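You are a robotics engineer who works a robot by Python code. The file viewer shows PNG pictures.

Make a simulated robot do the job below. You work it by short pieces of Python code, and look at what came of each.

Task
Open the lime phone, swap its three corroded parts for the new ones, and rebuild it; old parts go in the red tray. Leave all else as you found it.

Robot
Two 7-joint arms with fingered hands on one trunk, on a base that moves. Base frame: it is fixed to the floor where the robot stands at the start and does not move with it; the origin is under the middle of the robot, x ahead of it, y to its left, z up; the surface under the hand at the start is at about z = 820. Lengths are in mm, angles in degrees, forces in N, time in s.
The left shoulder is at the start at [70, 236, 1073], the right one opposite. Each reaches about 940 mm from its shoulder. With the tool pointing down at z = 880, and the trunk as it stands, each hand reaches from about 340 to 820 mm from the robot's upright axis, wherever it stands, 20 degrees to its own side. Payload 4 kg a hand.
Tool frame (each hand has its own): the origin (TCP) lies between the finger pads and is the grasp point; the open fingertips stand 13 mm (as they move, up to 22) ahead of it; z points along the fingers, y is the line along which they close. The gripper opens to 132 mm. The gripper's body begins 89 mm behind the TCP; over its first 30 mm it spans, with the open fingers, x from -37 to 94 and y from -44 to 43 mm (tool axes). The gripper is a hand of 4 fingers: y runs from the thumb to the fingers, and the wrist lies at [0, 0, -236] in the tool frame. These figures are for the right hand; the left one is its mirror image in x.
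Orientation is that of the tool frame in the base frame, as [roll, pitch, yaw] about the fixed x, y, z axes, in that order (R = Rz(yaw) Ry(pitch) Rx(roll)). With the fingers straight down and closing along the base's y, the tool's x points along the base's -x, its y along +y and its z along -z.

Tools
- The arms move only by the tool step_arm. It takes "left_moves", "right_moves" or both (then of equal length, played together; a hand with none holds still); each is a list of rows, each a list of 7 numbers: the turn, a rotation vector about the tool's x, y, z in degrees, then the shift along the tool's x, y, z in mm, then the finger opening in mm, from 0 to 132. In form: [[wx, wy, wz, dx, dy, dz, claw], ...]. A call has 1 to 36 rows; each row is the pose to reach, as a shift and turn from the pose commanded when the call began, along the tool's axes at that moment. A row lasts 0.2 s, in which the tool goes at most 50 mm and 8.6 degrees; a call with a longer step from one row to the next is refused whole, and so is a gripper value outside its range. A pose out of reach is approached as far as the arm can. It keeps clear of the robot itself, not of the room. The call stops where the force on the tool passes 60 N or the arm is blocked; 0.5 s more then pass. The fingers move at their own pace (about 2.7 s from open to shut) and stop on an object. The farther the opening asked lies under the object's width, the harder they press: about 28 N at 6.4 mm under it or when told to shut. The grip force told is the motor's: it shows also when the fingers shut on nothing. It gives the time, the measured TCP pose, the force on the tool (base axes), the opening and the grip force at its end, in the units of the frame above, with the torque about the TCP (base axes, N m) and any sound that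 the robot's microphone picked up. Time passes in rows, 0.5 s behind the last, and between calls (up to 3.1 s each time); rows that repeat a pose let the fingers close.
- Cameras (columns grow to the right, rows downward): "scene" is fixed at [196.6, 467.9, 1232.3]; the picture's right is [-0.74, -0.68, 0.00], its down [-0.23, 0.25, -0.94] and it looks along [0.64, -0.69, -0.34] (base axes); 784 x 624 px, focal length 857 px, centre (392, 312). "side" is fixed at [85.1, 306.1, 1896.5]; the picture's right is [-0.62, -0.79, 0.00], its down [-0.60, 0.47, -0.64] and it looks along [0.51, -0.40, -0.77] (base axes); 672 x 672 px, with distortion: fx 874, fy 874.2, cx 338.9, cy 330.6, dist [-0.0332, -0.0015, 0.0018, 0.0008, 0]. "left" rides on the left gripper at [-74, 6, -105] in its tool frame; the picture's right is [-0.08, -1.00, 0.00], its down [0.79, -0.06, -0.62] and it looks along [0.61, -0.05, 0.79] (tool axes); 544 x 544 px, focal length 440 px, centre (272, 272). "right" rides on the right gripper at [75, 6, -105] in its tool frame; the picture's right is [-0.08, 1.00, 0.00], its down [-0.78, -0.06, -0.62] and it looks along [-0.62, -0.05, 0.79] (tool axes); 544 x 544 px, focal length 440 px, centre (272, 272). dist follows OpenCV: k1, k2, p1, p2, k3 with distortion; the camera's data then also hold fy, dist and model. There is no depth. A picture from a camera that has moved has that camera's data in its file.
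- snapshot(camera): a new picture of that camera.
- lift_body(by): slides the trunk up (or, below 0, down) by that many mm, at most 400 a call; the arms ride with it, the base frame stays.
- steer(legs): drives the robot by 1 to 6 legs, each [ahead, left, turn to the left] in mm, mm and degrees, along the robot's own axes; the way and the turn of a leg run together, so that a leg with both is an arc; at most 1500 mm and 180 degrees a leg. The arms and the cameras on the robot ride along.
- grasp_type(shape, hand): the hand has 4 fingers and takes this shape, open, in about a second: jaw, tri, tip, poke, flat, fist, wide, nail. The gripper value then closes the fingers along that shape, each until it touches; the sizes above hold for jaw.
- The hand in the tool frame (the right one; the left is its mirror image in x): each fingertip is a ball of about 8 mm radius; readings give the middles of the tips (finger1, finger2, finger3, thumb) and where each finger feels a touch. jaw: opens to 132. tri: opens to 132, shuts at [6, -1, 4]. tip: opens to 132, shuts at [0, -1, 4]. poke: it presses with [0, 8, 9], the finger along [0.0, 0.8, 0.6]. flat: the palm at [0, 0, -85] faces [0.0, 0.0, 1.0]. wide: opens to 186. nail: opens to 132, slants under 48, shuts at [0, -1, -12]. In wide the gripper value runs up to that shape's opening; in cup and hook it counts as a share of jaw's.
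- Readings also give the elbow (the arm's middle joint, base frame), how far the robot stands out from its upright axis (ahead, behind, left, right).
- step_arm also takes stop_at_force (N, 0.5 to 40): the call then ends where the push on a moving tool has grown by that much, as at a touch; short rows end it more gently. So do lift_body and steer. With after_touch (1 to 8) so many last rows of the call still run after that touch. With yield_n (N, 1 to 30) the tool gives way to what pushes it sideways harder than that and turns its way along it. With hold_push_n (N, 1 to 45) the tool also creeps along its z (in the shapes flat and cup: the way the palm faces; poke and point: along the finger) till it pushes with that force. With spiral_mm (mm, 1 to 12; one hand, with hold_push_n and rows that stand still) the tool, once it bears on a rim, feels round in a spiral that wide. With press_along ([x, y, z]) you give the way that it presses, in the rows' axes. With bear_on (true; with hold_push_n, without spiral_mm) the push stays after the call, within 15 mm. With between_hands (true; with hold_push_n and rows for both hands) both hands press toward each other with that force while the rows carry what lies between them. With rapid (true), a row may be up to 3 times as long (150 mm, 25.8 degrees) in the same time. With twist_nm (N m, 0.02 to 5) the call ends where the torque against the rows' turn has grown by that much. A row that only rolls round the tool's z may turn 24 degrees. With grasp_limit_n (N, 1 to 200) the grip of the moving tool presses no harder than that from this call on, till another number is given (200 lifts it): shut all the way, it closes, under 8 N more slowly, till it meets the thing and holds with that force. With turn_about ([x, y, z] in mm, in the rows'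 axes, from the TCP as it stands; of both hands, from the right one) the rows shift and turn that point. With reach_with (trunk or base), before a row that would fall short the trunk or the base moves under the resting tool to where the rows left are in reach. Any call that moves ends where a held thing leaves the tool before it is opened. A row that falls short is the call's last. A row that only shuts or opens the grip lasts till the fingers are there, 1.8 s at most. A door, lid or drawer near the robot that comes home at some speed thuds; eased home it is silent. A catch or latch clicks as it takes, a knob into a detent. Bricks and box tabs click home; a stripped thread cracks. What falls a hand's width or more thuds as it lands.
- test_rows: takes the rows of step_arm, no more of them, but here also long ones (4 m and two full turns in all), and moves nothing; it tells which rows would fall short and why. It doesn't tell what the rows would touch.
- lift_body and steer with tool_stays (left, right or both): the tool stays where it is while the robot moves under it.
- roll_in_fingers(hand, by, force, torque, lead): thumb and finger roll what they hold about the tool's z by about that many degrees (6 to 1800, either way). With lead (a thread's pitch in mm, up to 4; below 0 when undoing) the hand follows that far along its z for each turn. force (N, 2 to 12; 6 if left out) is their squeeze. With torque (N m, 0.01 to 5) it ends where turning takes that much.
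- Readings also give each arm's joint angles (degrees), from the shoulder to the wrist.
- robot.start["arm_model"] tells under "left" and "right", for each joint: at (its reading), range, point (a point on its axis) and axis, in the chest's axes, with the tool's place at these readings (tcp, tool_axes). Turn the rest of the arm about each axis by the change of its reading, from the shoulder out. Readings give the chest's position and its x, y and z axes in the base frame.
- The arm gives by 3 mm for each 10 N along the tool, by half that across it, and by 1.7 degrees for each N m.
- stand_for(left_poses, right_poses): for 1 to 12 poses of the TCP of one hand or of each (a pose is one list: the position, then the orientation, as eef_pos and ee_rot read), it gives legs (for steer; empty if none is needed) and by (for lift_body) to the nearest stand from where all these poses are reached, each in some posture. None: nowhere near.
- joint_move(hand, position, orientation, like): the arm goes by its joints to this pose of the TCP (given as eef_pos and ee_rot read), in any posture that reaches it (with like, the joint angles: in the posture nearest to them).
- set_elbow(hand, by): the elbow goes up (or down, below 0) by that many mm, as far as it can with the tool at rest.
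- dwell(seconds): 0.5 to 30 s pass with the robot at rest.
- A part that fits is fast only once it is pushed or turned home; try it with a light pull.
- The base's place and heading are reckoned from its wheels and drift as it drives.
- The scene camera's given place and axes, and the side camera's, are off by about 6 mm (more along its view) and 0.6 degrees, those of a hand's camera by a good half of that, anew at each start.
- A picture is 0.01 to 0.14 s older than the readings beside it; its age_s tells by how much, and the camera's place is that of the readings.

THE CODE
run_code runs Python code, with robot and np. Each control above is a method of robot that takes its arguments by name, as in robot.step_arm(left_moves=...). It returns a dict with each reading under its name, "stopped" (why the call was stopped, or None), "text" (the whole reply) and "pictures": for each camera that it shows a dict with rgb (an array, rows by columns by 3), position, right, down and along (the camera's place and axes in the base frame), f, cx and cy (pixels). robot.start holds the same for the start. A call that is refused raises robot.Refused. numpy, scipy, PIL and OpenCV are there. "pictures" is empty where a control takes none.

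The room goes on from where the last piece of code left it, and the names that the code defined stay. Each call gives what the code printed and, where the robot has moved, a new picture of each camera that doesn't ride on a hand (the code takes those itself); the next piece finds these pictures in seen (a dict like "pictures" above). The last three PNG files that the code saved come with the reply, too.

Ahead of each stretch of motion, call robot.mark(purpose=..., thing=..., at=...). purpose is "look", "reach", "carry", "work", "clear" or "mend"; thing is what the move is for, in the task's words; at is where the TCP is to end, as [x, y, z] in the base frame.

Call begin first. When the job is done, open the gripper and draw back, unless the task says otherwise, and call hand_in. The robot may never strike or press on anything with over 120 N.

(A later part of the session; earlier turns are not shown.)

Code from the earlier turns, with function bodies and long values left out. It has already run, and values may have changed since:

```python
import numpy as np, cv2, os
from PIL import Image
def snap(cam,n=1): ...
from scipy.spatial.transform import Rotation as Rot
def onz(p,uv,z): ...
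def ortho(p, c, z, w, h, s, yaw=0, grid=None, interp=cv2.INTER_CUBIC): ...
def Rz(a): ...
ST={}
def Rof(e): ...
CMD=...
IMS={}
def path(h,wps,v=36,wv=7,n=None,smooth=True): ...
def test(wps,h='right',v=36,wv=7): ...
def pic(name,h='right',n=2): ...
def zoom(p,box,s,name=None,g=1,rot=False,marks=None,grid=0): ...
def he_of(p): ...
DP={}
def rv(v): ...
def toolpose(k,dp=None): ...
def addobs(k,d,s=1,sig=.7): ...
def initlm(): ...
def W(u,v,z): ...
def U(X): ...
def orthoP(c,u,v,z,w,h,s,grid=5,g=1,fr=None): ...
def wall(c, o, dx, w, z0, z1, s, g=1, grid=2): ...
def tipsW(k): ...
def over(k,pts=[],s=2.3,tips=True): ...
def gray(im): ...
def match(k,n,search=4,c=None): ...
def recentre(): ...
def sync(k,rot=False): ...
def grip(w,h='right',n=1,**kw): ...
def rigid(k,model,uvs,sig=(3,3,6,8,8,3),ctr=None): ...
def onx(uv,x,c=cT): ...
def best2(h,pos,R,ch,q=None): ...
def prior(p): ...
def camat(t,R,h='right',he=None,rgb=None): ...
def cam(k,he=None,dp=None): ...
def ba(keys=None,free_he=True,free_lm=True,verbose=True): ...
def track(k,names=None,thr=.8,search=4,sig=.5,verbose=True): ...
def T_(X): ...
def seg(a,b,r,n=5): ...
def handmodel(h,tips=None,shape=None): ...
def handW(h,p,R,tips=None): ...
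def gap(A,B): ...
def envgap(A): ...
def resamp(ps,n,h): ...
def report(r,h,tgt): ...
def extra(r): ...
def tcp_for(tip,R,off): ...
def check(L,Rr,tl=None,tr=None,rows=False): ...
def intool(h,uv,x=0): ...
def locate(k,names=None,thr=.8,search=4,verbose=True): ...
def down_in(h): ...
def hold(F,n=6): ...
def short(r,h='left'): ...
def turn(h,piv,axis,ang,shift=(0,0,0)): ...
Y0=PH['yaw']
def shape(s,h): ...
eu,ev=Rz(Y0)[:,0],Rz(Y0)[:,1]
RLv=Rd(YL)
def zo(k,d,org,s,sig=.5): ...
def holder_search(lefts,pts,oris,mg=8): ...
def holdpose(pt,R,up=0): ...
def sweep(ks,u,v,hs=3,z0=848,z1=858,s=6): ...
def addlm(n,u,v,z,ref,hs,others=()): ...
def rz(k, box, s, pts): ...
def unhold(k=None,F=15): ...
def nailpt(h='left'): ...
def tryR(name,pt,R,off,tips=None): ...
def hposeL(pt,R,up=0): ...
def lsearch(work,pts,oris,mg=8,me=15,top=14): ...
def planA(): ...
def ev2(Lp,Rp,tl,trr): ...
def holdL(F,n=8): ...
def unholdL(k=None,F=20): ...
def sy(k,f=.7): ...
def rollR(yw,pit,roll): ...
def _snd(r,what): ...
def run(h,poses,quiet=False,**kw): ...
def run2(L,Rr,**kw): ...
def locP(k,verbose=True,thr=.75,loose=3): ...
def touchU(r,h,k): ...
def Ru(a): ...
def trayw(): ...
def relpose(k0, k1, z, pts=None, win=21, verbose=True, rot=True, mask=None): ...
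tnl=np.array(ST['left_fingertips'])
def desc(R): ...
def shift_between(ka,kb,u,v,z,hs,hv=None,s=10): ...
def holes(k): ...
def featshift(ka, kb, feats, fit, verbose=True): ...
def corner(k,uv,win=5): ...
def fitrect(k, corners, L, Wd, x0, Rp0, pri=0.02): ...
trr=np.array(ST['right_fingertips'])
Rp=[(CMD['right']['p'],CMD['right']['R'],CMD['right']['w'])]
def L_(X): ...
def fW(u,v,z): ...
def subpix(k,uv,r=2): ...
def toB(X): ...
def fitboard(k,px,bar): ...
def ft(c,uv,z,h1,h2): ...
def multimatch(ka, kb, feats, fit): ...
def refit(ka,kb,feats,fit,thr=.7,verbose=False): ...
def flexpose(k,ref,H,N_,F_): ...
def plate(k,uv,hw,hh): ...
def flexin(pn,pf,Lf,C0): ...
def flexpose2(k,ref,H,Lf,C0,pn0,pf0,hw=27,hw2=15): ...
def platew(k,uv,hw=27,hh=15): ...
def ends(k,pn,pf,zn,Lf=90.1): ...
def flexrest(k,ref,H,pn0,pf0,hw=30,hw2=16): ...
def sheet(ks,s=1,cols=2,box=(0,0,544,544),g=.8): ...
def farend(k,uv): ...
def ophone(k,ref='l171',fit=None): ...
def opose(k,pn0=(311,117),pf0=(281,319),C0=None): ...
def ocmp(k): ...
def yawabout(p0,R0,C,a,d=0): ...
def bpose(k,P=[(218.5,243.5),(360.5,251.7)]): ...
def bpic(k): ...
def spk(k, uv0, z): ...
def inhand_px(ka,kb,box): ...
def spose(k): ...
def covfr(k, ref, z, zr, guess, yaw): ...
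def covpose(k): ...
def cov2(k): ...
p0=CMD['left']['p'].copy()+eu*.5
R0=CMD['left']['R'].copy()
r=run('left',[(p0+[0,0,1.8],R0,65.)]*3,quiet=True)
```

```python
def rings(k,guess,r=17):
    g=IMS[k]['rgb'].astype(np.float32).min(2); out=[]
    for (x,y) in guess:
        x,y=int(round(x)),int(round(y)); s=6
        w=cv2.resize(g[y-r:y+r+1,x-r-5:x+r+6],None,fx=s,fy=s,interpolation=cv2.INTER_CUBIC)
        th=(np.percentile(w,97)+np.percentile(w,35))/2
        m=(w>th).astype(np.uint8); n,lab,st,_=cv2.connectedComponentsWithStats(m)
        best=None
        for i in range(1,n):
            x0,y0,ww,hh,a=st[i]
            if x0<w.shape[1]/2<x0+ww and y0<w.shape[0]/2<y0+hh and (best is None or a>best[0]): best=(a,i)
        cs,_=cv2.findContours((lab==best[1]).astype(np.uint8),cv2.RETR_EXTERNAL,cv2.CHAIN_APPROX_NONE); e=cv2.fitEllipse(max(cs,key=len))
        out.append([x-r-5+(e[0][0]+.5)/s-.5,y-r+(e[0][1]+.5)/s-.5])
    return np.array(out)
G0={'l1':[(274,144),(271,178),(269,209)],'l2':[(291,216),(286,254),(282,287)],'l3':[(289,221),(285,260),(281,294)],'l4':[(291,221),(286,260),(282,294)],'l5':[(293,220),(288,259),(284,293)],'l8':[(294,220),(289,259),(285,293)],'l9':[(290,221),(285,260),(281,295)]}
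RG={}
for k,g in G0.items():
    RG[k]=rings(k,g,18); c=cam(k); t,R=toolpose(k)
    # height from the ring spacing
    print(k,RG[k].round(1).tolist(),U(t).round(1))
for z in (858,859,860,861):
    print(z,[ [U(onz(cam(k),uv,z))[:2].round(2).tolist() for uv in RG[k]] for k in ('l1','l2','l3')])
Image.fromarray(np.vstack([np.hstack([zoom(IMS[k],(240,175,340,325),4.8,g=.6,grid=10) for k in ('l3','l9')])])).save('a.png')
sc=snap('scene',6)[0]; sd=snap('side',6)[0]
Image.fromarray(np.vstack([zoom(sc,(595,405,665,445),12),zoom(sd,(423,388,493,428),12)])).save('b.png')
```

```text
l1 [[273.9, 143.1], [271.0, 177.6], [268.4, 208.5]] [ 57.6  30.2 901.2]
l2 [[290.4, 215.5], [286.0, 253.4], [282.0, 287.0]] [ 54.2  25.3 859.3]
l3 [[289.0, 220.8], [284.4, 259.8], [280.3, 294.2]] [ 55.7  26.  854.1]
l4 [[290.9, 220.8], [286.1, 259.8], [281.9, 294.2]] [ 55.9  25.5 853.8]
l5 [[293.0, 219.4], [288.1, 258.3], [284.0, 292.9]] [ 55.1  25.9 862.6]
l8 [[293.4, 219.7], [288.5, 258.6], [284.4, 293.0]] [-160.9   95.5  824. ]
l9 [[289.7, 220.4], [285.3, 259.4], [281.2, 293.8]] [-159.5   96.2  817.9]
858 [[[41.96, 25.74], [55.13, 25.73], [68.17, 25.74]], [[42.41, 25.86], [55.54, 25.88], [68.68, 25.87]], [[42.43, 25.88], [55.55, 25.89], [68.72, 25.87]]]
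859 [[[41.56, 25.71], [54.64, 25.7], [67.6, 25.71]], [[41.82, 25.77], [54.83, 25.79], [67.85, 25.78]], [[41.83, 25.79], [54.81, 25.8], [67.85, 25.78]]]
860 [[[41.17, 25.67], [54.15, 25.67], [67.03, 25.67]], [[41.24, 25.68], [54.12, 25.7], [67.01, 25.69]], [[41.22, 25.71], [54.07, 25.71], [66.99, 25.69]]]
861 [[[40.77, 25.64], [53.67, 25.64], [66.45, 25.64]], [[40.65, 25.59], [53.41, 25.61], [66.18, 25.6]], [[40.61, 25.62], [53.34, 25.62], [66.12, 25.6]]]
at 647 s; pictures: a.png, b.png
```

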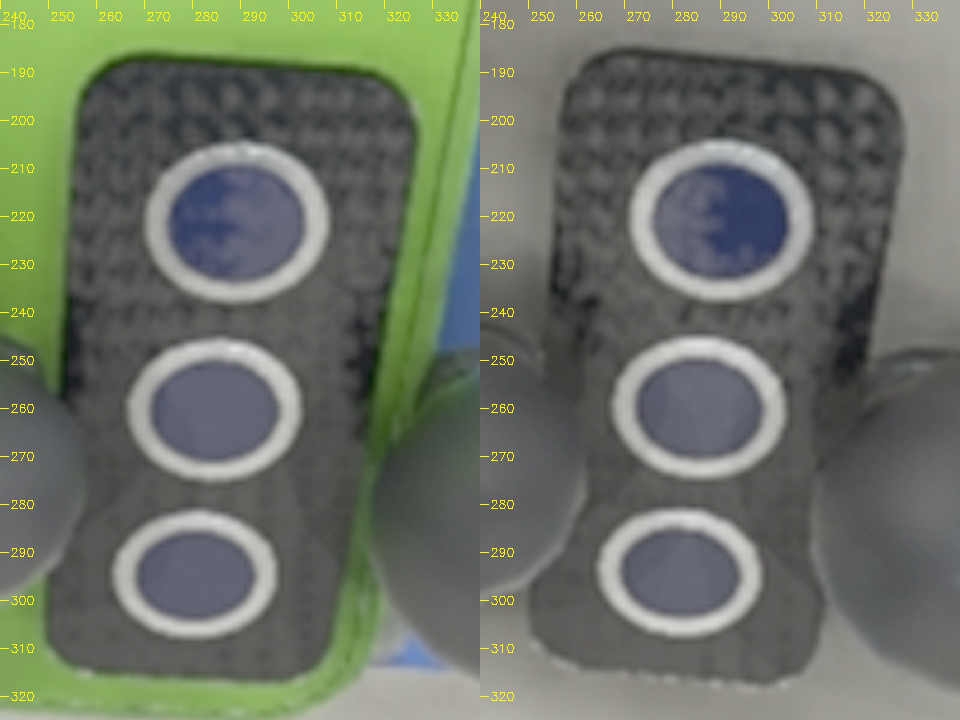

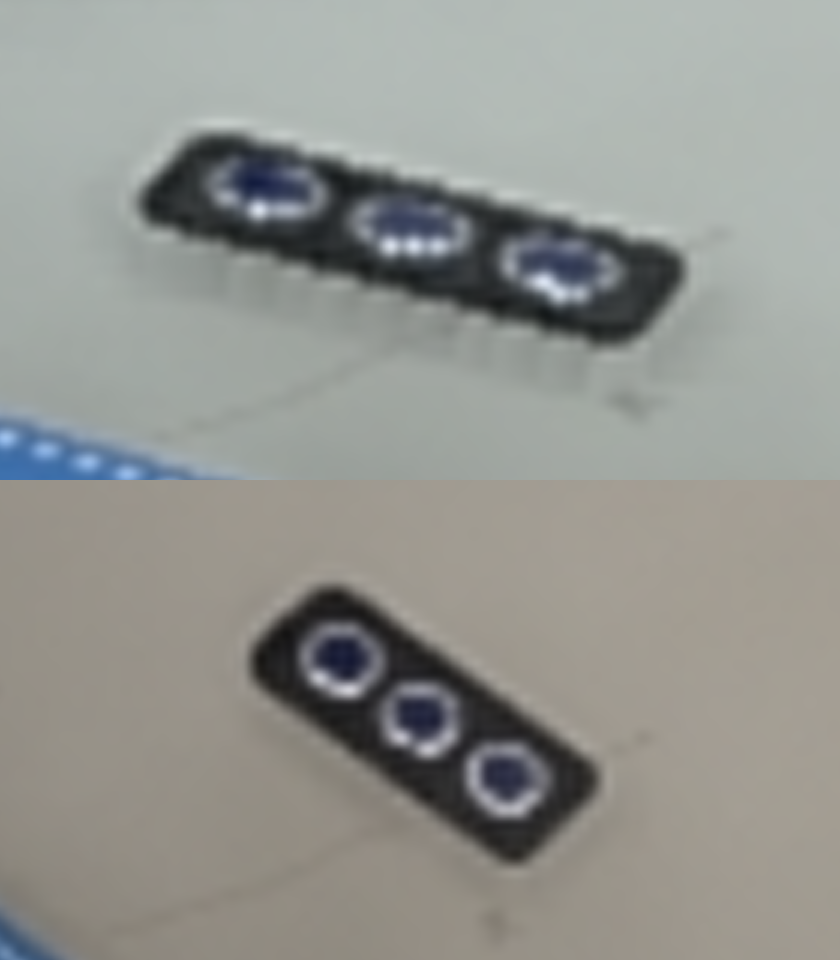

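```python
p0=CMD['left']['p'].copy(); R0=CMD['left']['R'].copy()
robot.mark(purpose='clear',thing='lime back cover',at=(p0+[0,0,25]).round(1).tolist())
pl=p0+[0,0,-1.6]
r=run('left',[(pl,R0,65.),(pl,R0,88.),(pl+[0,0,2],R0,92.)],quiet=True); short(r)
RG_=Ru(-3.6)@RLv if True else None
print(Rot.from_matrix(Rz(-Y0)@RG_).as_euler('xyz',degrees=True), (RG_@np.array([0,95,-5.]))[2])
t1=W(-159.5,96.2,868)
Lp=path('left',[(pl+[0,0,26],R0,94),(W(-50,28,898),RLv,94),(W(-140,85,885),RG_,94),(t1,RG_,94)])
print(len(Lp)); ok=check(Lp,Rp,tnl,trr,rows=True)
if ok and (RG_@np.array([0,95,-5.]))[2]>5:
    robot.mark(purpose='reach',thing='camera glass',at=W(-159.5,96.2,818).round(1).tolist())
    r=run('left',Lp,quiet=True,grasp_limit_n=15); short(r)
    r=shape('nail','left'); print(r['left_fingertips'],r['left_width'])
    p=pic('l217','left',4); Image.fromarray(zoom(p,(100,50,460,350),2.5,grid=20)).save('a.png')
```

```text
U [  0.3  -1.3 860.1] F [0.4, 0.8, 0.5] w 90.9 g 0.0 oF 0.1 []
[176.4   0.   -0. ] 10.95523299742613
9
rows 9 hand gap min 135 end 255 env L 89 R 140
['every row is in reach']
U [-158.6   96.1  864.9] F [0.7, -0.1, -0.3] w 93.2 g 0.0 oF -0.2 []
[[-23.1, 99.1, -9.1], [-0.4, 74.1, 4.2], [22.9, 95.6, -4.9], [0.3, -73.5, 3.5]] 130.1
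at 652 s; pictures: scene, side, a.png
```

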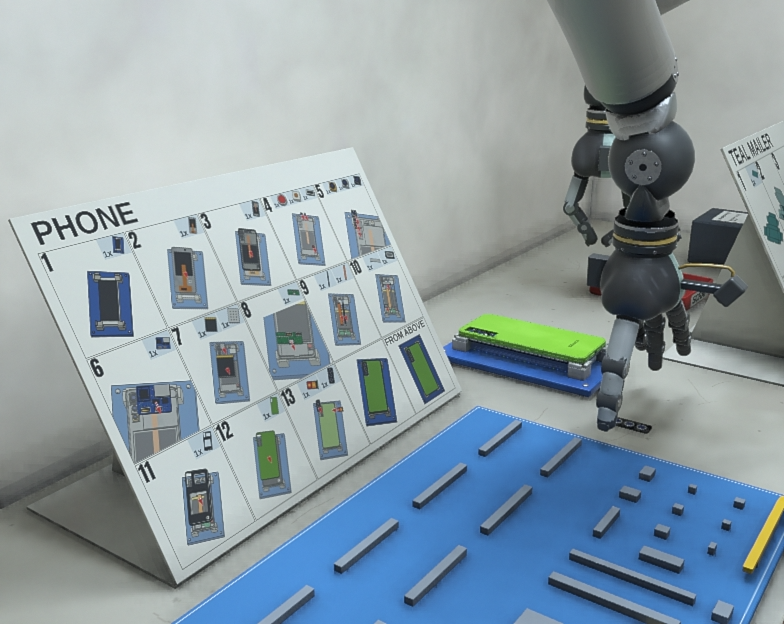

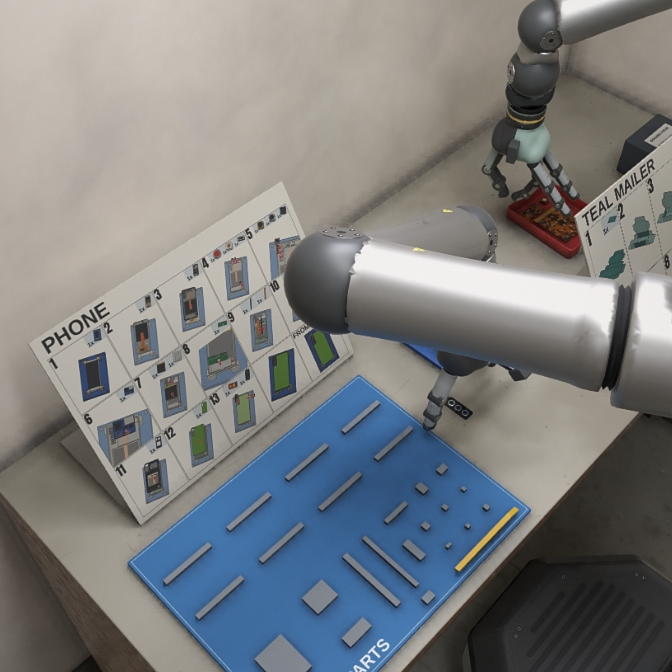

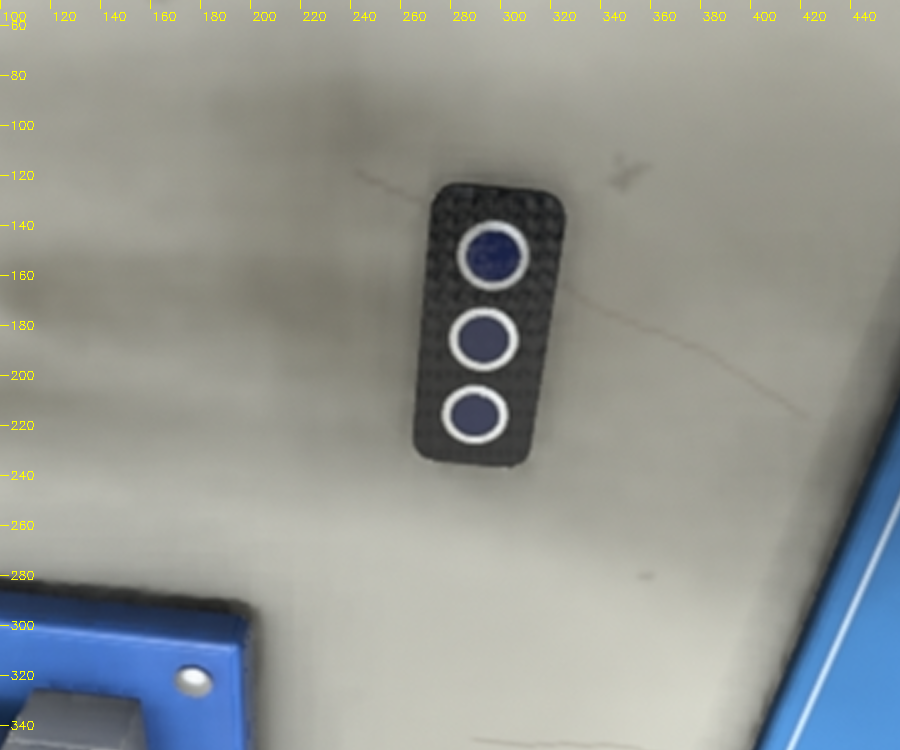

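```python
k='l217'; RG[k]=rings(k,[(297,152),(293,186),(290,216)],16); c=cam(k); print(U(toolpose(k)[0]))
for z in (822,823,824): print(z,[U(onz(c,uv,z))[:2].round(2).tolist() for uv in RG[k]])
p0=CMD['left']['p'].copy(); t1=W(-159.5,96.2,828)
ws=np.r_[np.linspace(121,20,10),20,20,20]; s=np.array([.02,.05,.09,.14,.2,.28,.38,.5,.63,.76,.88,.96,1])
Lp=[(p0+(t1-p0)*s[i],RG_,float(ws[i])) for i in range(13)]
r=run('left',Lp+[Lp[-1]],quiet=True,grasp_limit_n=15); short(r); print(r['left_fingertips'])
k='l218'; p=pic(k,'left',4); Image.fromarray(zoom(p,(180,120,400,330),4,grid=20)).save('a.png')
```

```text
[-159.34   95.86  866.56]
822 [[-172.05, 97.15], [-158.87, 97.18], [-145.76, 97.2]]
823 [[-172.46, 97.12], [-159.37, 97.15], [-146.34, 97.17]]
824 [[-172.88, 97.1], [-159.87, 97.13], [-146.93, 97.15]]
U [-159.5   95.6  826.1] F [-0.2, -0.2, 0.4] w 19.1 g 0.0 oF -0.6 []
[[-23.1, 99.1, -9.1], [-0.4, 16.3, -11.4], [22.8, 101.0, -11.7], [0.0, -19.8, -12.9]]
at 656 s; pictures: scene, side, a.png
```

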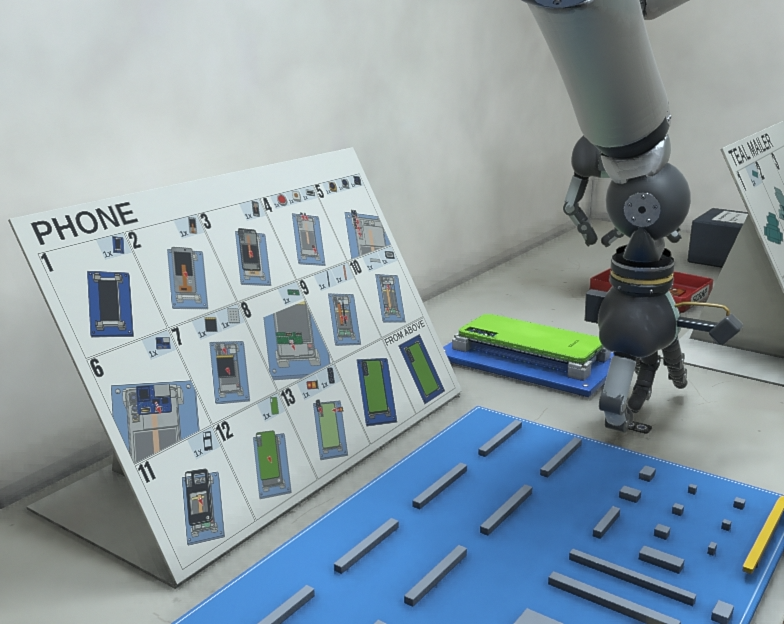

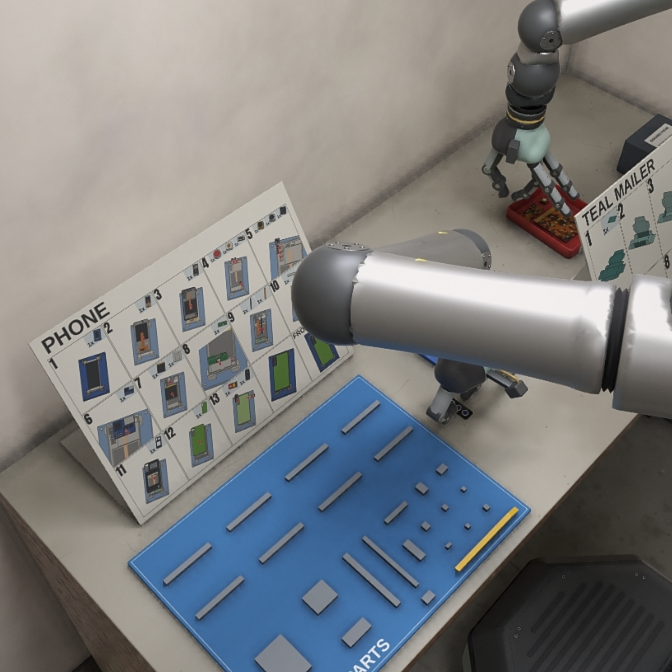

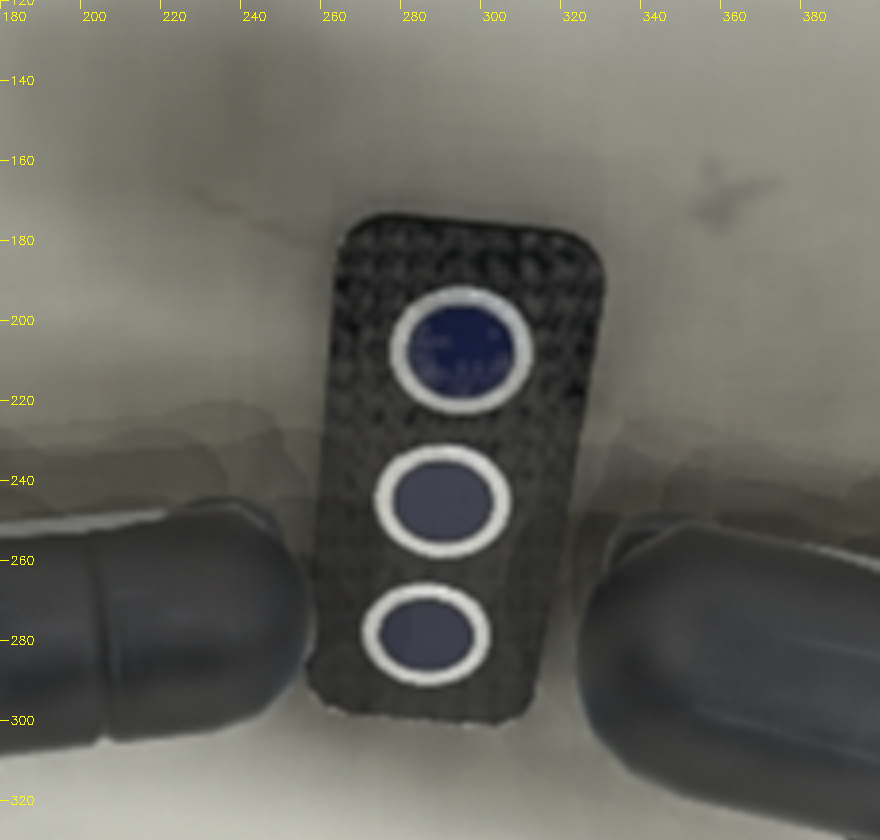

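```python
k='l218'; RG[k]=rings(k,[(295,207),(290,245),(286,278)],18)
def gpos(k,L=25.8):
    c=cam(k); t,R=toolpose(k)
    from scipy.optimize import brentq
    z=brentq(lambda z:np.linalg.norm(onz(c,RG[k][0],z)-onz(c,RG[k][2],z))-L,t[2]-70,t[2]+30)
    P=np.array([U(onz(c,uv,z)) for uv in RG[k]]); d=P[2]-P[0]
    print(k,'tool',U(t).round(2),'glass',P.mean(0).round(2),'rel',(P.mean(0)-U(t)).round(2),'yaw %.2f'%np.degrees(d[1]/d[0])); return P
for kk in ['l1','l2','l3','l4','l5','l8','l9','l217','l218']: gpos(kk)
# height of the table from the stain
for kk,uv in [('l217',(350,120)),('l218',(361,170))]: print([U(onz(cam(kk),uv,z))[:2].round(2).tolist() for z in (819,820,821,822)])
```

```text
l1 tool [ 57.64  30.16 901.22] glass [ 53.95  25.66 860.34] rel [ -3.69  -4.5  -40.89] yaw 0.00
l2 tool [ 54.2   25.28 859.3 ] glass [ 54.19  25.7  859.91] rel [-0.01  0.42  0.6 ] yaw 0.03
l3 tool [ 55.66  25.98 854.07] glass [ 54.18  25.71 859.88] rel [-1.48 -0.27  5.81] yaw -0.03
l4 tool [ 55.88  25.54 853.84] glass [ 54.37  25.74 859.62] rel [-1.5   0.2   5.78] yaw 0.03
l5 tool [ 55.1   25.92 862.62] glass [ 53.42  26.7  867.91] rel [-1.68  0.78  5.29] yaw 0.12
l8 tool [-160.92   95.47  823.97] glass [-162.55   96.45  829.26] rel [-1.63  0.97  5.29] yaw 0.19
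l9 tool [-159.53   96.21  817.88] glass [-160.94   96.61  823.34] rel [-1.41  0.4   5.47] yaw 0.19
l217 tool [-159.34   95.86  866.56] glass [-160.31   97.1   824.83] rel [ -0.97   1.25 -41.73] yaw 0.11
l218 tool [-159.64   96.04  827.14] glass [-160.09   97.6   823.61] rel [-0.45  1.56 -3.53] yaw 0.09
[[-184.09, 114.16], [-184.42, 114.02], [-184.75, 113.89], [-185.07, 113.75]]
[[-184.02, 114.54], [-184.47, 114.36], [-184.91, 114.18], [-185.35, 113.99]]
at 656 s; pictures: none, as the robot has not moved
```

```python
tgt=W(-159.2,97.1,819.0)
r=run('left',[(W(-159.2,97.1,824),RG_,20.),(W(-159.2,97.1,821),RG_,20.),(tgt,RG_,20.),(tgt,RG_,20.)],quiet=True,stop_at_force=3); short(r)
k='l219'; p=pic(k,'left',4); RG[k]=rings(k,[(292,220),(287,259),(283,293)],19); gpos(k); Image.fromarray(zoom(p,(180,150,400,330),4,grid=20)).save('a.png')
```

```text
U [-160.7   95.1  819.1] F [-0.3, 0.3, 0.1] w 19.7 g 0.1 oF 0.1 []
l219 tool [-160.21   95.82  819.49] glass [-161.17   97.77  824.01] rel [-0.96  1.95  4.52] yaw 0.04
at 657 s; pictures: scene, side, a.png
```

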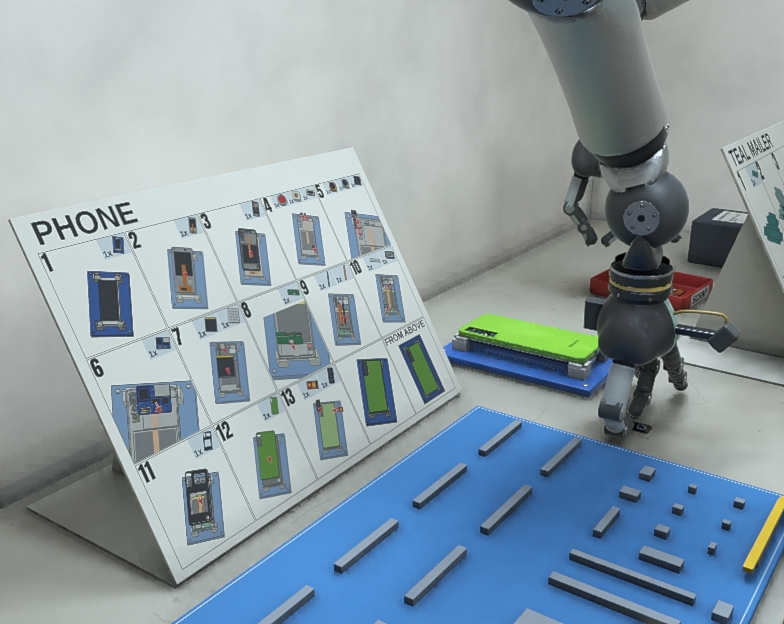

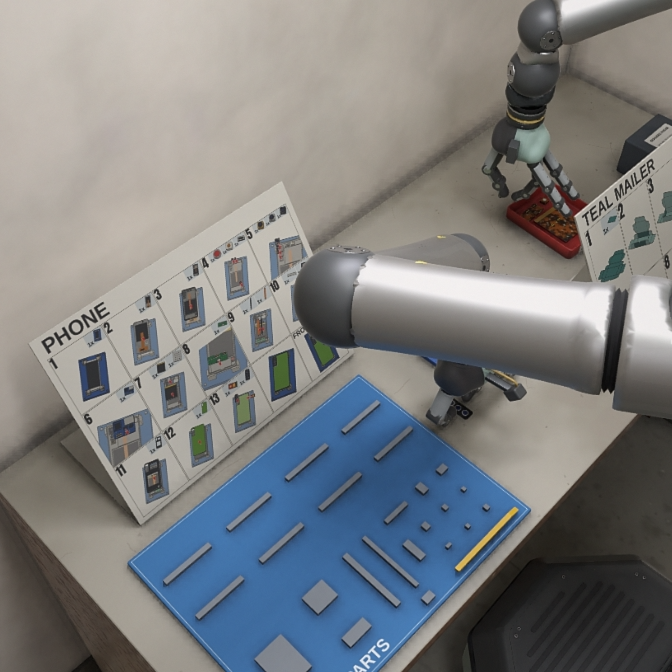

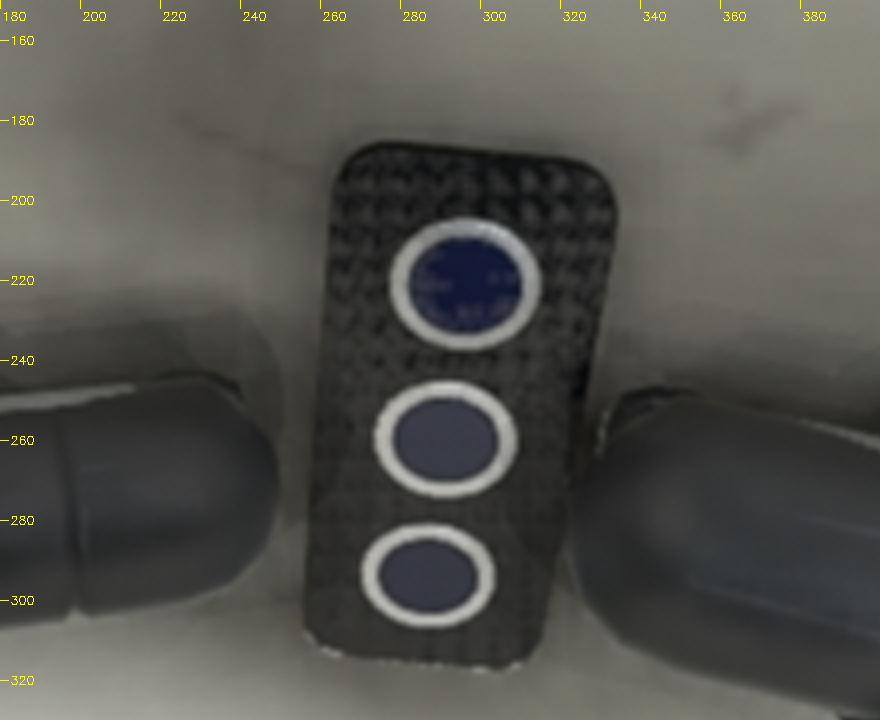

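```python
tgt=W(-159.0,98.5,818.0)
r=run('left',[(tgt,RG_,19.7),(tgt,RG_,19.7)]+[(tgt,RG_,5.)]*4,quiet=True,grasp_limit_n=2.2); short(r); print(r['left_fingertips'])
k='l220'; p=pic(k,'left',4); RG[k]=rings(k,[(293,221),(288,260),(284,294)],19); gpos(k); Image.fromarray(zoom(p,(180,150,400,330),4,grid=20)).save('a.png')
```

```text
U [-159.6   96.5  816.6] F [0.5, 0.6, 2.6] w 13.5 g 2.2 oF -0.1 ['left_mean force: [0.15, 0.27, 2.53]', 'left_touch: [-, [-0.1, 9.6, -3.6], -, [0.5, -12.8, -4.4]]']
[[-22.9, 98.5, -8.5], [0.1, 14.0, -10.7], [22.9, 99.8, -9.1], [0.1, -16.8, -12.1]]
l220 tool [-159.42   97.02  817.68] glass [-160.56   97.94  823.29] rel [-1.14  0.92  5.61] yaw 0.33
at 659 s; pictures: scene, side, a.png
```

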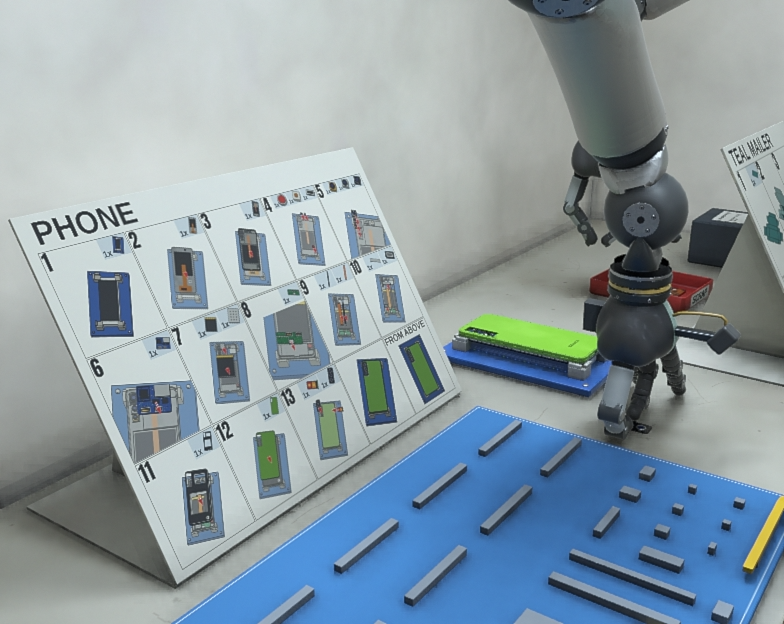

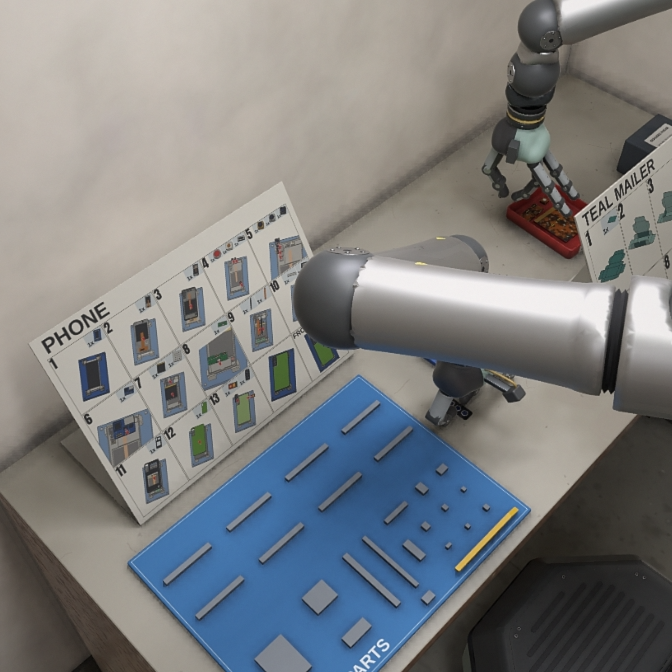

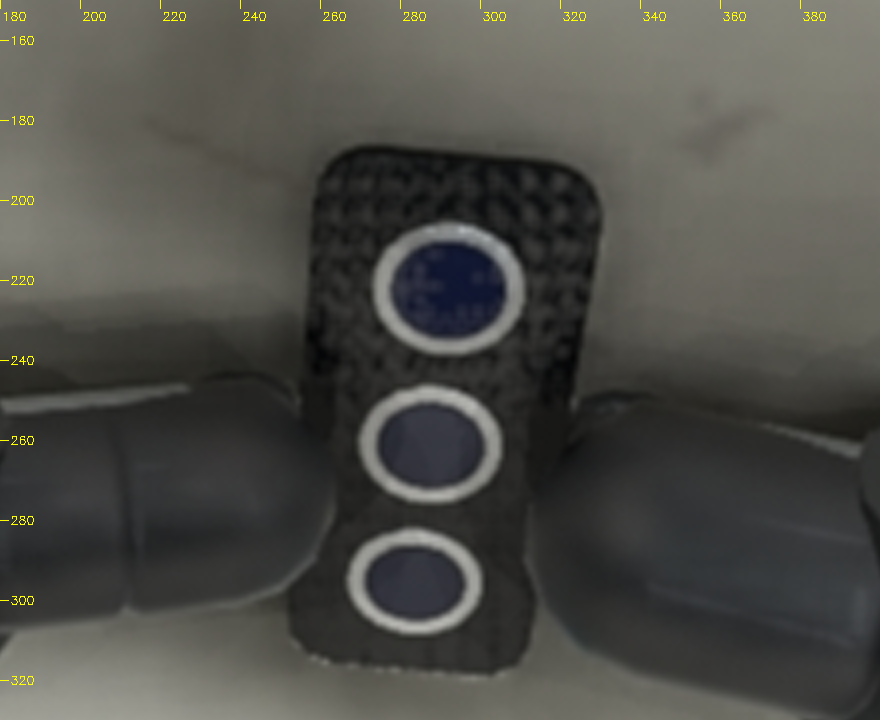

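```python
RGp=Rz(-.3)@RG_
tp=W(55.3,24.8,854.3); tgt=tp+[0,0,7.5]
p0=np.array(ST['left_eef_pos'])
Lp=path('left',[(p0+[0,0,12],RG_,5)],n=2)
CM=dict(CMD['left']); CMD['left'].update(p=Lp[-1][0])
Lp+=path('left',[(W(-152,94,862),RG_,5),(W(-105,74,886),RGp,5),(W(40,28,884),RGp,5),(tgt+[0,0,11],RGp,5),(tgt+[0,0,3.5],RGp,5),(tgt,RGp,5)],v=28,wv=6)
CMD['left'].update(CM)
tip_l=np.array(ST['left_fingertips'])
print(len(Lp)); ok=check(Lp,Rp,tip_l,trr,rows=True)
if ok:
    robot.mark(purpose='carry',thing='camera glass',at=tp.round(1).tolist())
    r=run('left',Lp+[Lp[-1]],quiet=True); short(r)
    k='l221'; p=pic(k,'left',5); RG[k]=rings(k,[(292,222),(287,261),(283,295)],19); locate(k,thr=.7); gpos(k)
    Image.fromarray(zoom(p,(80,100,440,380),3,grid=20,g=.8)).save('a.png')
```

```text
14
rows 14 hand gap min 157 end 159 env L 34 R 140
['every row is in reach']
U [ 56.1  24.8 860.1] F [0.3, 0.0, 0.1] w 12.6 g 2.4 oF -0.9 ['left_touch: [-, [-0.3, 7.0, -4.2], -, [0.1, -11.3, -2.9]]']
l221 D2(-0.4,-0.6)0.96 D3(0.3,-0.7)0.95
l221 [ 0.27  0.46 -0.24  0.01  0.04  0.05] n 2 rms px 0.20 []
  tool U [ 55.64  25.81 860.94] rot err [0.18 0.18 0.35]
l221 tool [ 55.64  25.81 860.94] glass [ 54.57  27.34 865.96] rel [-1.07  1.53  5.02] yaw 0.11
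at 663 s; pictures: scene, side, a.png
```

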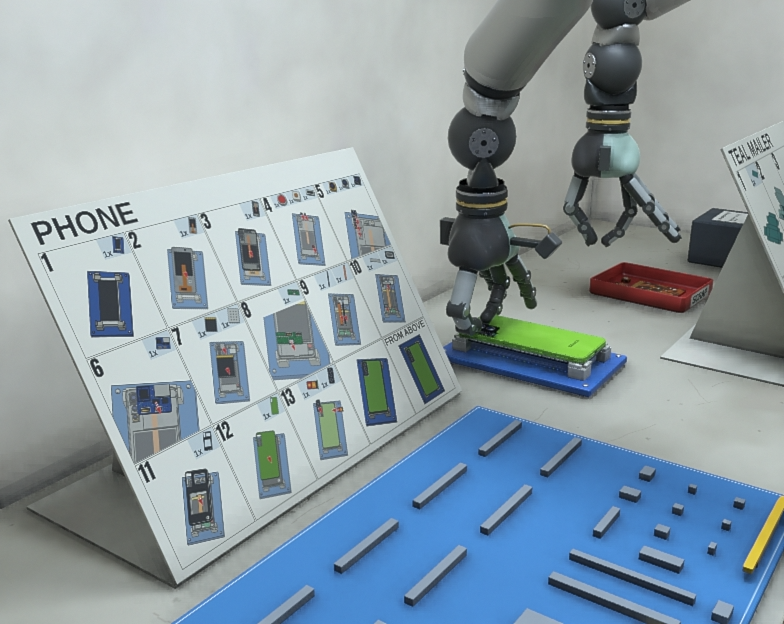

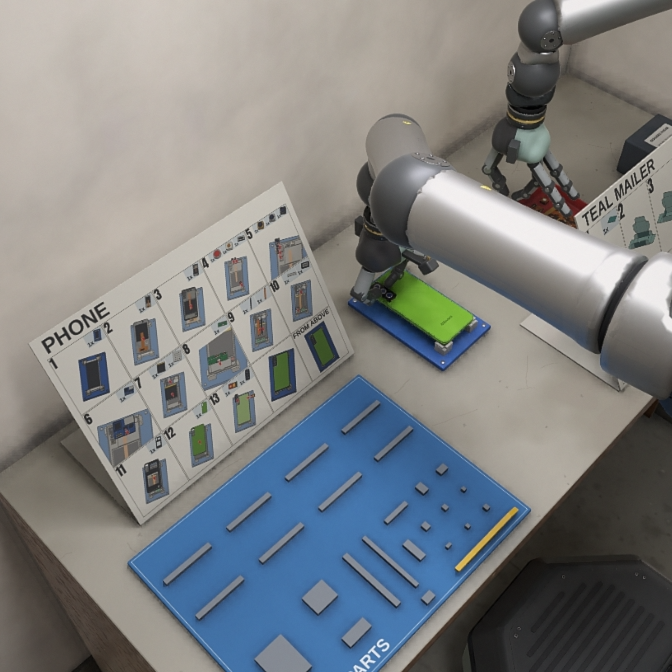

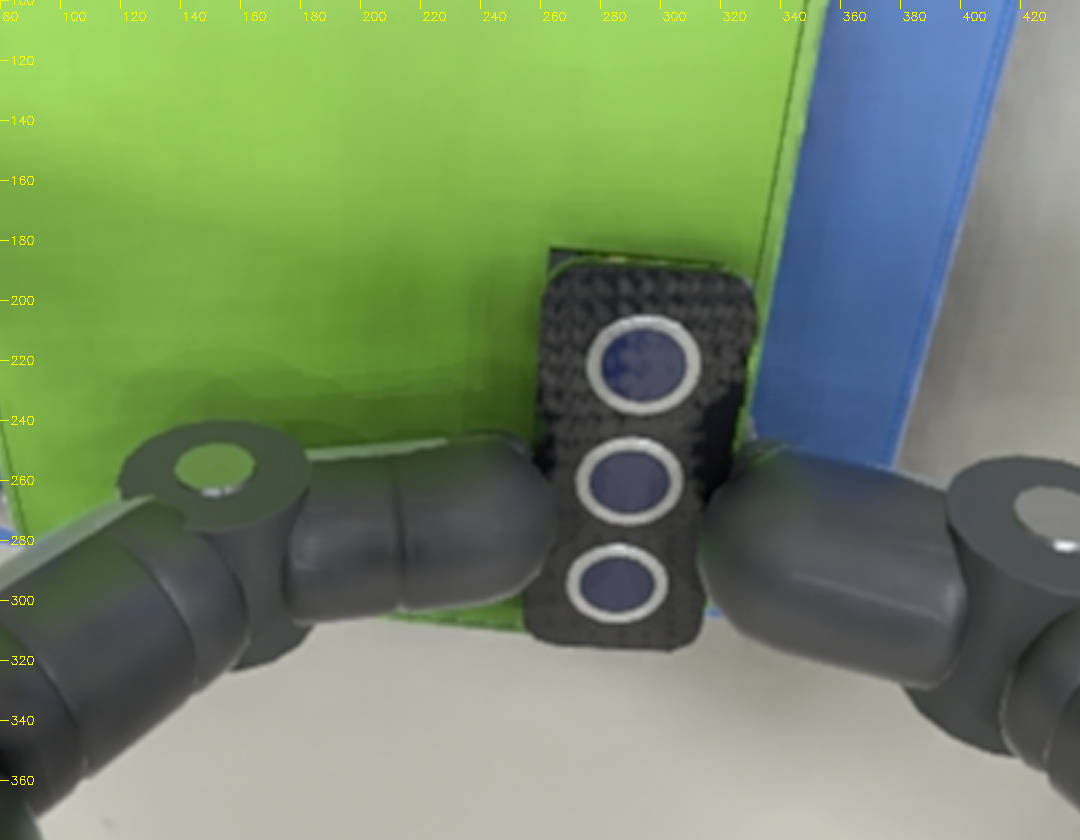

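```python
def rear(k,x0,x1,y):
    g=IMS[k]['rgb'].astype(np.float32)[...,1]; pts=[]
    for x in range(x0,x1):
        col=g[y-7:y+8,x]; lo=np.median(col[:3]); hi=np.median(col[-3:]); th=(lo+hi)/2; i=np.nonzero(col>th)[0][0]
        pts.append((x,y-7+i-1+(th-col[i-1])/(col[i]-col[i-1])))
    a,b=np.polyfit(*np.array(pts).T,1); return [(x0,a*x0+b),(x1,a*x1+b)]
for k,(x0,x1,y) in {'l3':(262,298,316),'l8':(266,300,315),'l9':(262,298,316),'l218':(268,302,300),'l219':(268,303,316),'l220':(265,301,317),'l221':(266,302,315)}.items():
    P=gpos(k); A,B=[U(onz(cam(k),uv,P[0][2]-.4)) for uv in rear(k,x0,x1,y)]
    yaw=np.degrees((P[2]-P[0])[1]/25.8); e=np.degrees(-(B-A)[0]/(B-A)[1]); print('   rear edge yaw %.2f -> roll about %.1f'%(e,(yaw-e)/1.0),'rear-ring %.2f'%((A[0]+B[0])/2-P[1][0]))
Image.fromarray(np.hstack([orthoP(cam(k),55,22,857.6,44,64,10,grid=2,g=.8) for k in ('l5','l221')])).save('a.png')
Image.fromarray(sheet(['l5','l221'])).save('b.png')
```

```text
l3 tool [ 55.66  25.98 854.07] glass [ 54.18  25.71 859.88] rel [-1.48 -0.27  5.81] yaw -0.03
   rear edge yaw 0.75 -> roll about -0.8 rear-ring 22.36
l8 tool [-160.92   95.47  823.97] glass [-162.55   96.45  829.26] rel [-1.63  0.97  5.29] yaw 0.19
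   rear edge yaw 4.56 -> roll about -4.4 rear-ring 22.41
l9 tool [-159.53   96.21  817.88] glass [-160.94   96.61  823.34] rel [-1.41  0.4   5.47] yaw 0.19
   rear edge yaw 2.85 -> roll about -2.7 rear-ring 22.35
l218 tool [-159.64   96.04  827.14] glass [-160.09   97.6   823.61] rel [-0.45  1.56 -3.53] yaw 0.09
   rear edge yaw 2.76 -> roll about -2.7 rear-ring 22.35
l219 tool [-160.21   95.82  819.49] glass [-161.17   97.77  824.01] rel [-0.96  1.95  4.52] yaw 0.04
   rear edge yaw 2.65 -> roll about -2.6 rear-ring 22.37
l220 tool [-159.42   97.02  817.68] glass [-160.56   97.94  823.29] rel [-1.14  0.92  5.61] yaw 0.33
   rear edge yaw 2.11 -> roll about -1.8 rear-ring 22.33
l221 tool [ 55.64  25.81 860.94] glass [ 54.57  27.34 865.96] rel [-1.07  1.53  5.02] yaw 0.11
   rear edge yaw 4.28 -> roll about -4.2 rear-ring 22.37
at 663 s; pictures: a.png, b.png
```

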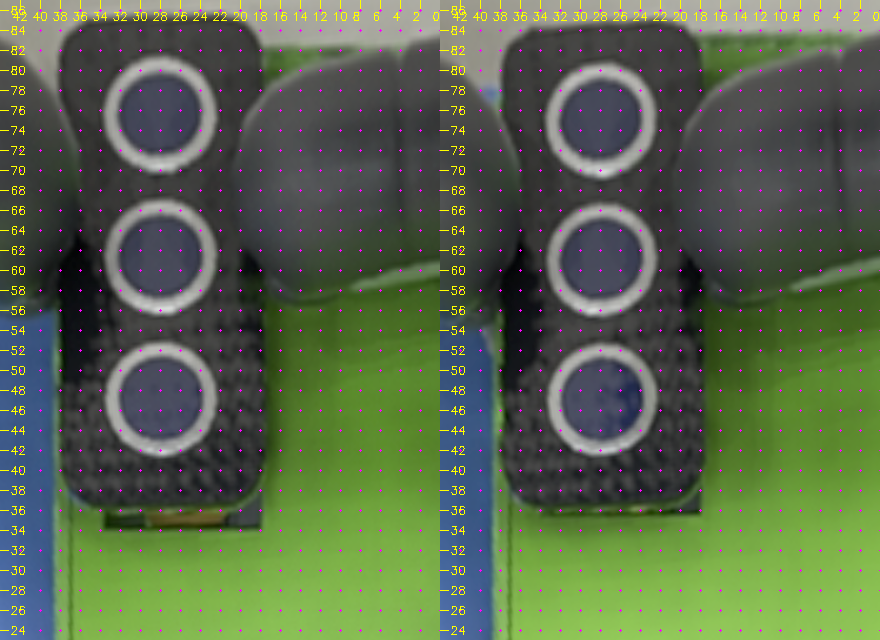

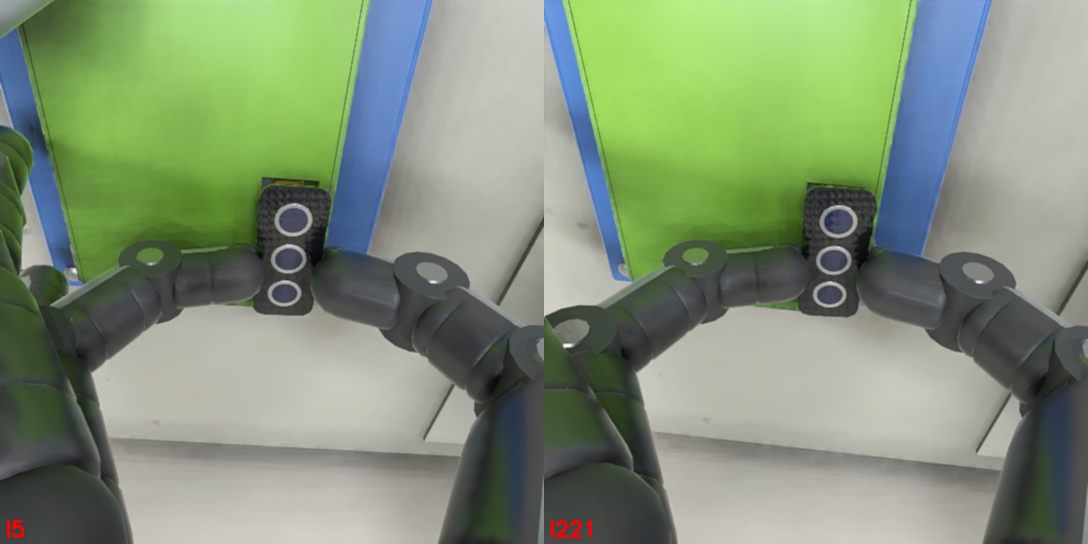

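```python
def covedges(k,z=857.6):
    c=cam(k); s=10; out={}
    def prof(u,v,along,n):
        # the dark seam line near the cover's rim
        if along=='v': im=ortho(c,W(u,v,0),z,6,n,s,Y0)[...,1].astype(float).mean(0)
        else: im=ortho(c,W(u,v,0),z,n,6,s,Y0)[...,1].astype(float).mean(1)
        return im
    def edge(u,v,along,n,sg):
        if along=='v': im=ortho(c,W(u,v,0),z,6,n,s,Y0).astype(float); pr=(im[...,1]-im[...,2]).mean(0)
        else: im=ortho(c,W(u,v,0),z,n,6,s,Y0).astype(float); pr=(im[...,1]-im[...,2]).mean(1)
        if sg<0: pr=pr[::-1]
        th=(np.median(pr[:8])+np.median(pr[-8:]))/2; i=np.nonzero(pr>th)[0][0]; x=(i-1+(th-pr[i-1])/(pr[i]-pr[i-1])+.5)/s
        return (v if along=='v' else u)+sg*(3-x)
    for nm,a in {'L0':(5,38.7,'v',10,1),'L25':(24,38.7,'v',8,1),'R10':(10,-38.7,'v',10,-1),'R55':(55,-38.7,'v',8,-1),'F':(83,10,'u',6,1)}.items():
        try: out[nm]=round(float(edge(*a)),2)
        except Exception as e: out[nm]=None
    print(k,out); return out
for k in ['l1','l2','l3','l221']: covedges(k)
Image.fromarray(np.hstack([orthoP(cam(k),45,0,857.6,90,90,5.3,grid=5,g=.8) for k in ('l2','l221')])).save('a.png')
```

```text
l1 {'L0': 38.5, 'L25': 38.5, 'R10': -38.63, 'R55': -38.51, 'F': 82.21}
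l2 {'L0': 38.47, 'L25': 38.52, 'R10': -38.56, 'R55': -38.47, 'F': 82.24}
l3 {'L0': 38.42, 'L25': 38.48, 'R10': -38.23, 'R55': -38.32, 'F': 82.17}
l221 {'L0': 38.56, 'L25': 38.6, 'R10': -38.72, 'R55': -38.65, 'F': 84.46}
at 663 s; pictures: a.png
```

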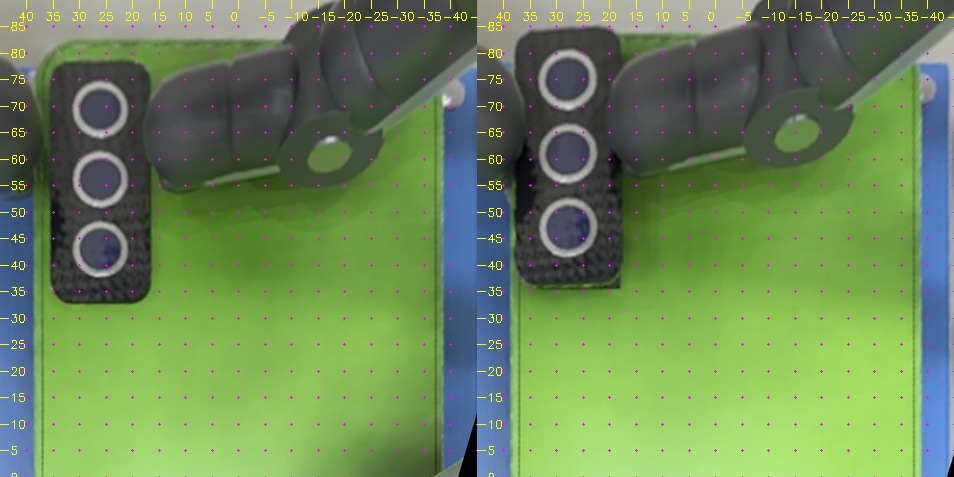

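```python
p0=CMD['left']['p'].copy(); R0=CMD['left']['R'].copy()
C=p0+W(-1.07,1.53,4)-W(0,0,0)
def rollabout(p0,R0,C,a,d): return (C+Ru(a)@(p0-C)+d,Ru(a)@R0,5.)
d=eu*.5-ev*1.6
ps=[rollabout(p0,R0,C,1.5,d*.7+[0,0,-1.2]),rollabout(p0,R0,C,2.4,d+[0,0,-3.2])]
r=run('left',ps+[ps[-1]],quiet=True); short(r)
def gl(k):
    p=pic(k,'left',5); RG[k]=rings(k,[(293,221),(289,260),(285,294)],19); locate(k,thr=.7); P=gpos(k); covedges(k)
    try:
        A,B=[U(onz(cam(k),uv,P[0][2]-.4)) for uv in rear(k,266,302,int(round(RG[k][2][1]+21.5)))]; print('rear edge yaw %.2f'%np.degrees(-(B-A)[0]/(B-A)[1]))
    except Exception as e: print(e)
    Image.fromarray(np.hstack([orthoP(cam(kk),56,22,857.6,44,64,10,grid=2,g=.8) for kk in ('l3',k)])).save('a.png')
gl('l222')
```

```text
U [ 57.7  23.7 857. ] F [-0.2, 0.2, -0.2] w 12.5 g 2.1 oF -0.3 ['left_touch: [-, [-0.8, 7.2, -3.7], -, [-0.3, -11.8, -2.5]]']
l222 D2(0.7,-0.6)0.95 D3(2.2,-0.3)0.99
l222 [-0.13  0.03 -0.78  0.01  0.1  -0.01] n 2 rms px 0.26 []
  tool U [ 56.62  23.59 857.05] rot err [-0.02  0.37 -0.05]
l222 tool [ 56.62  23.59 857.05] glass [ 55.7   24.98 861.92] rel [-0.91  1.38  4.86] yaw -0.30
l222 {'L0': 38.01, 'L25': 38.06, 'R10': -38.87, 'R55': -38.85, 'F': 83.06}
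rear edge yaw 3.70
at 664 s; pictures: scene, side, a.png
```

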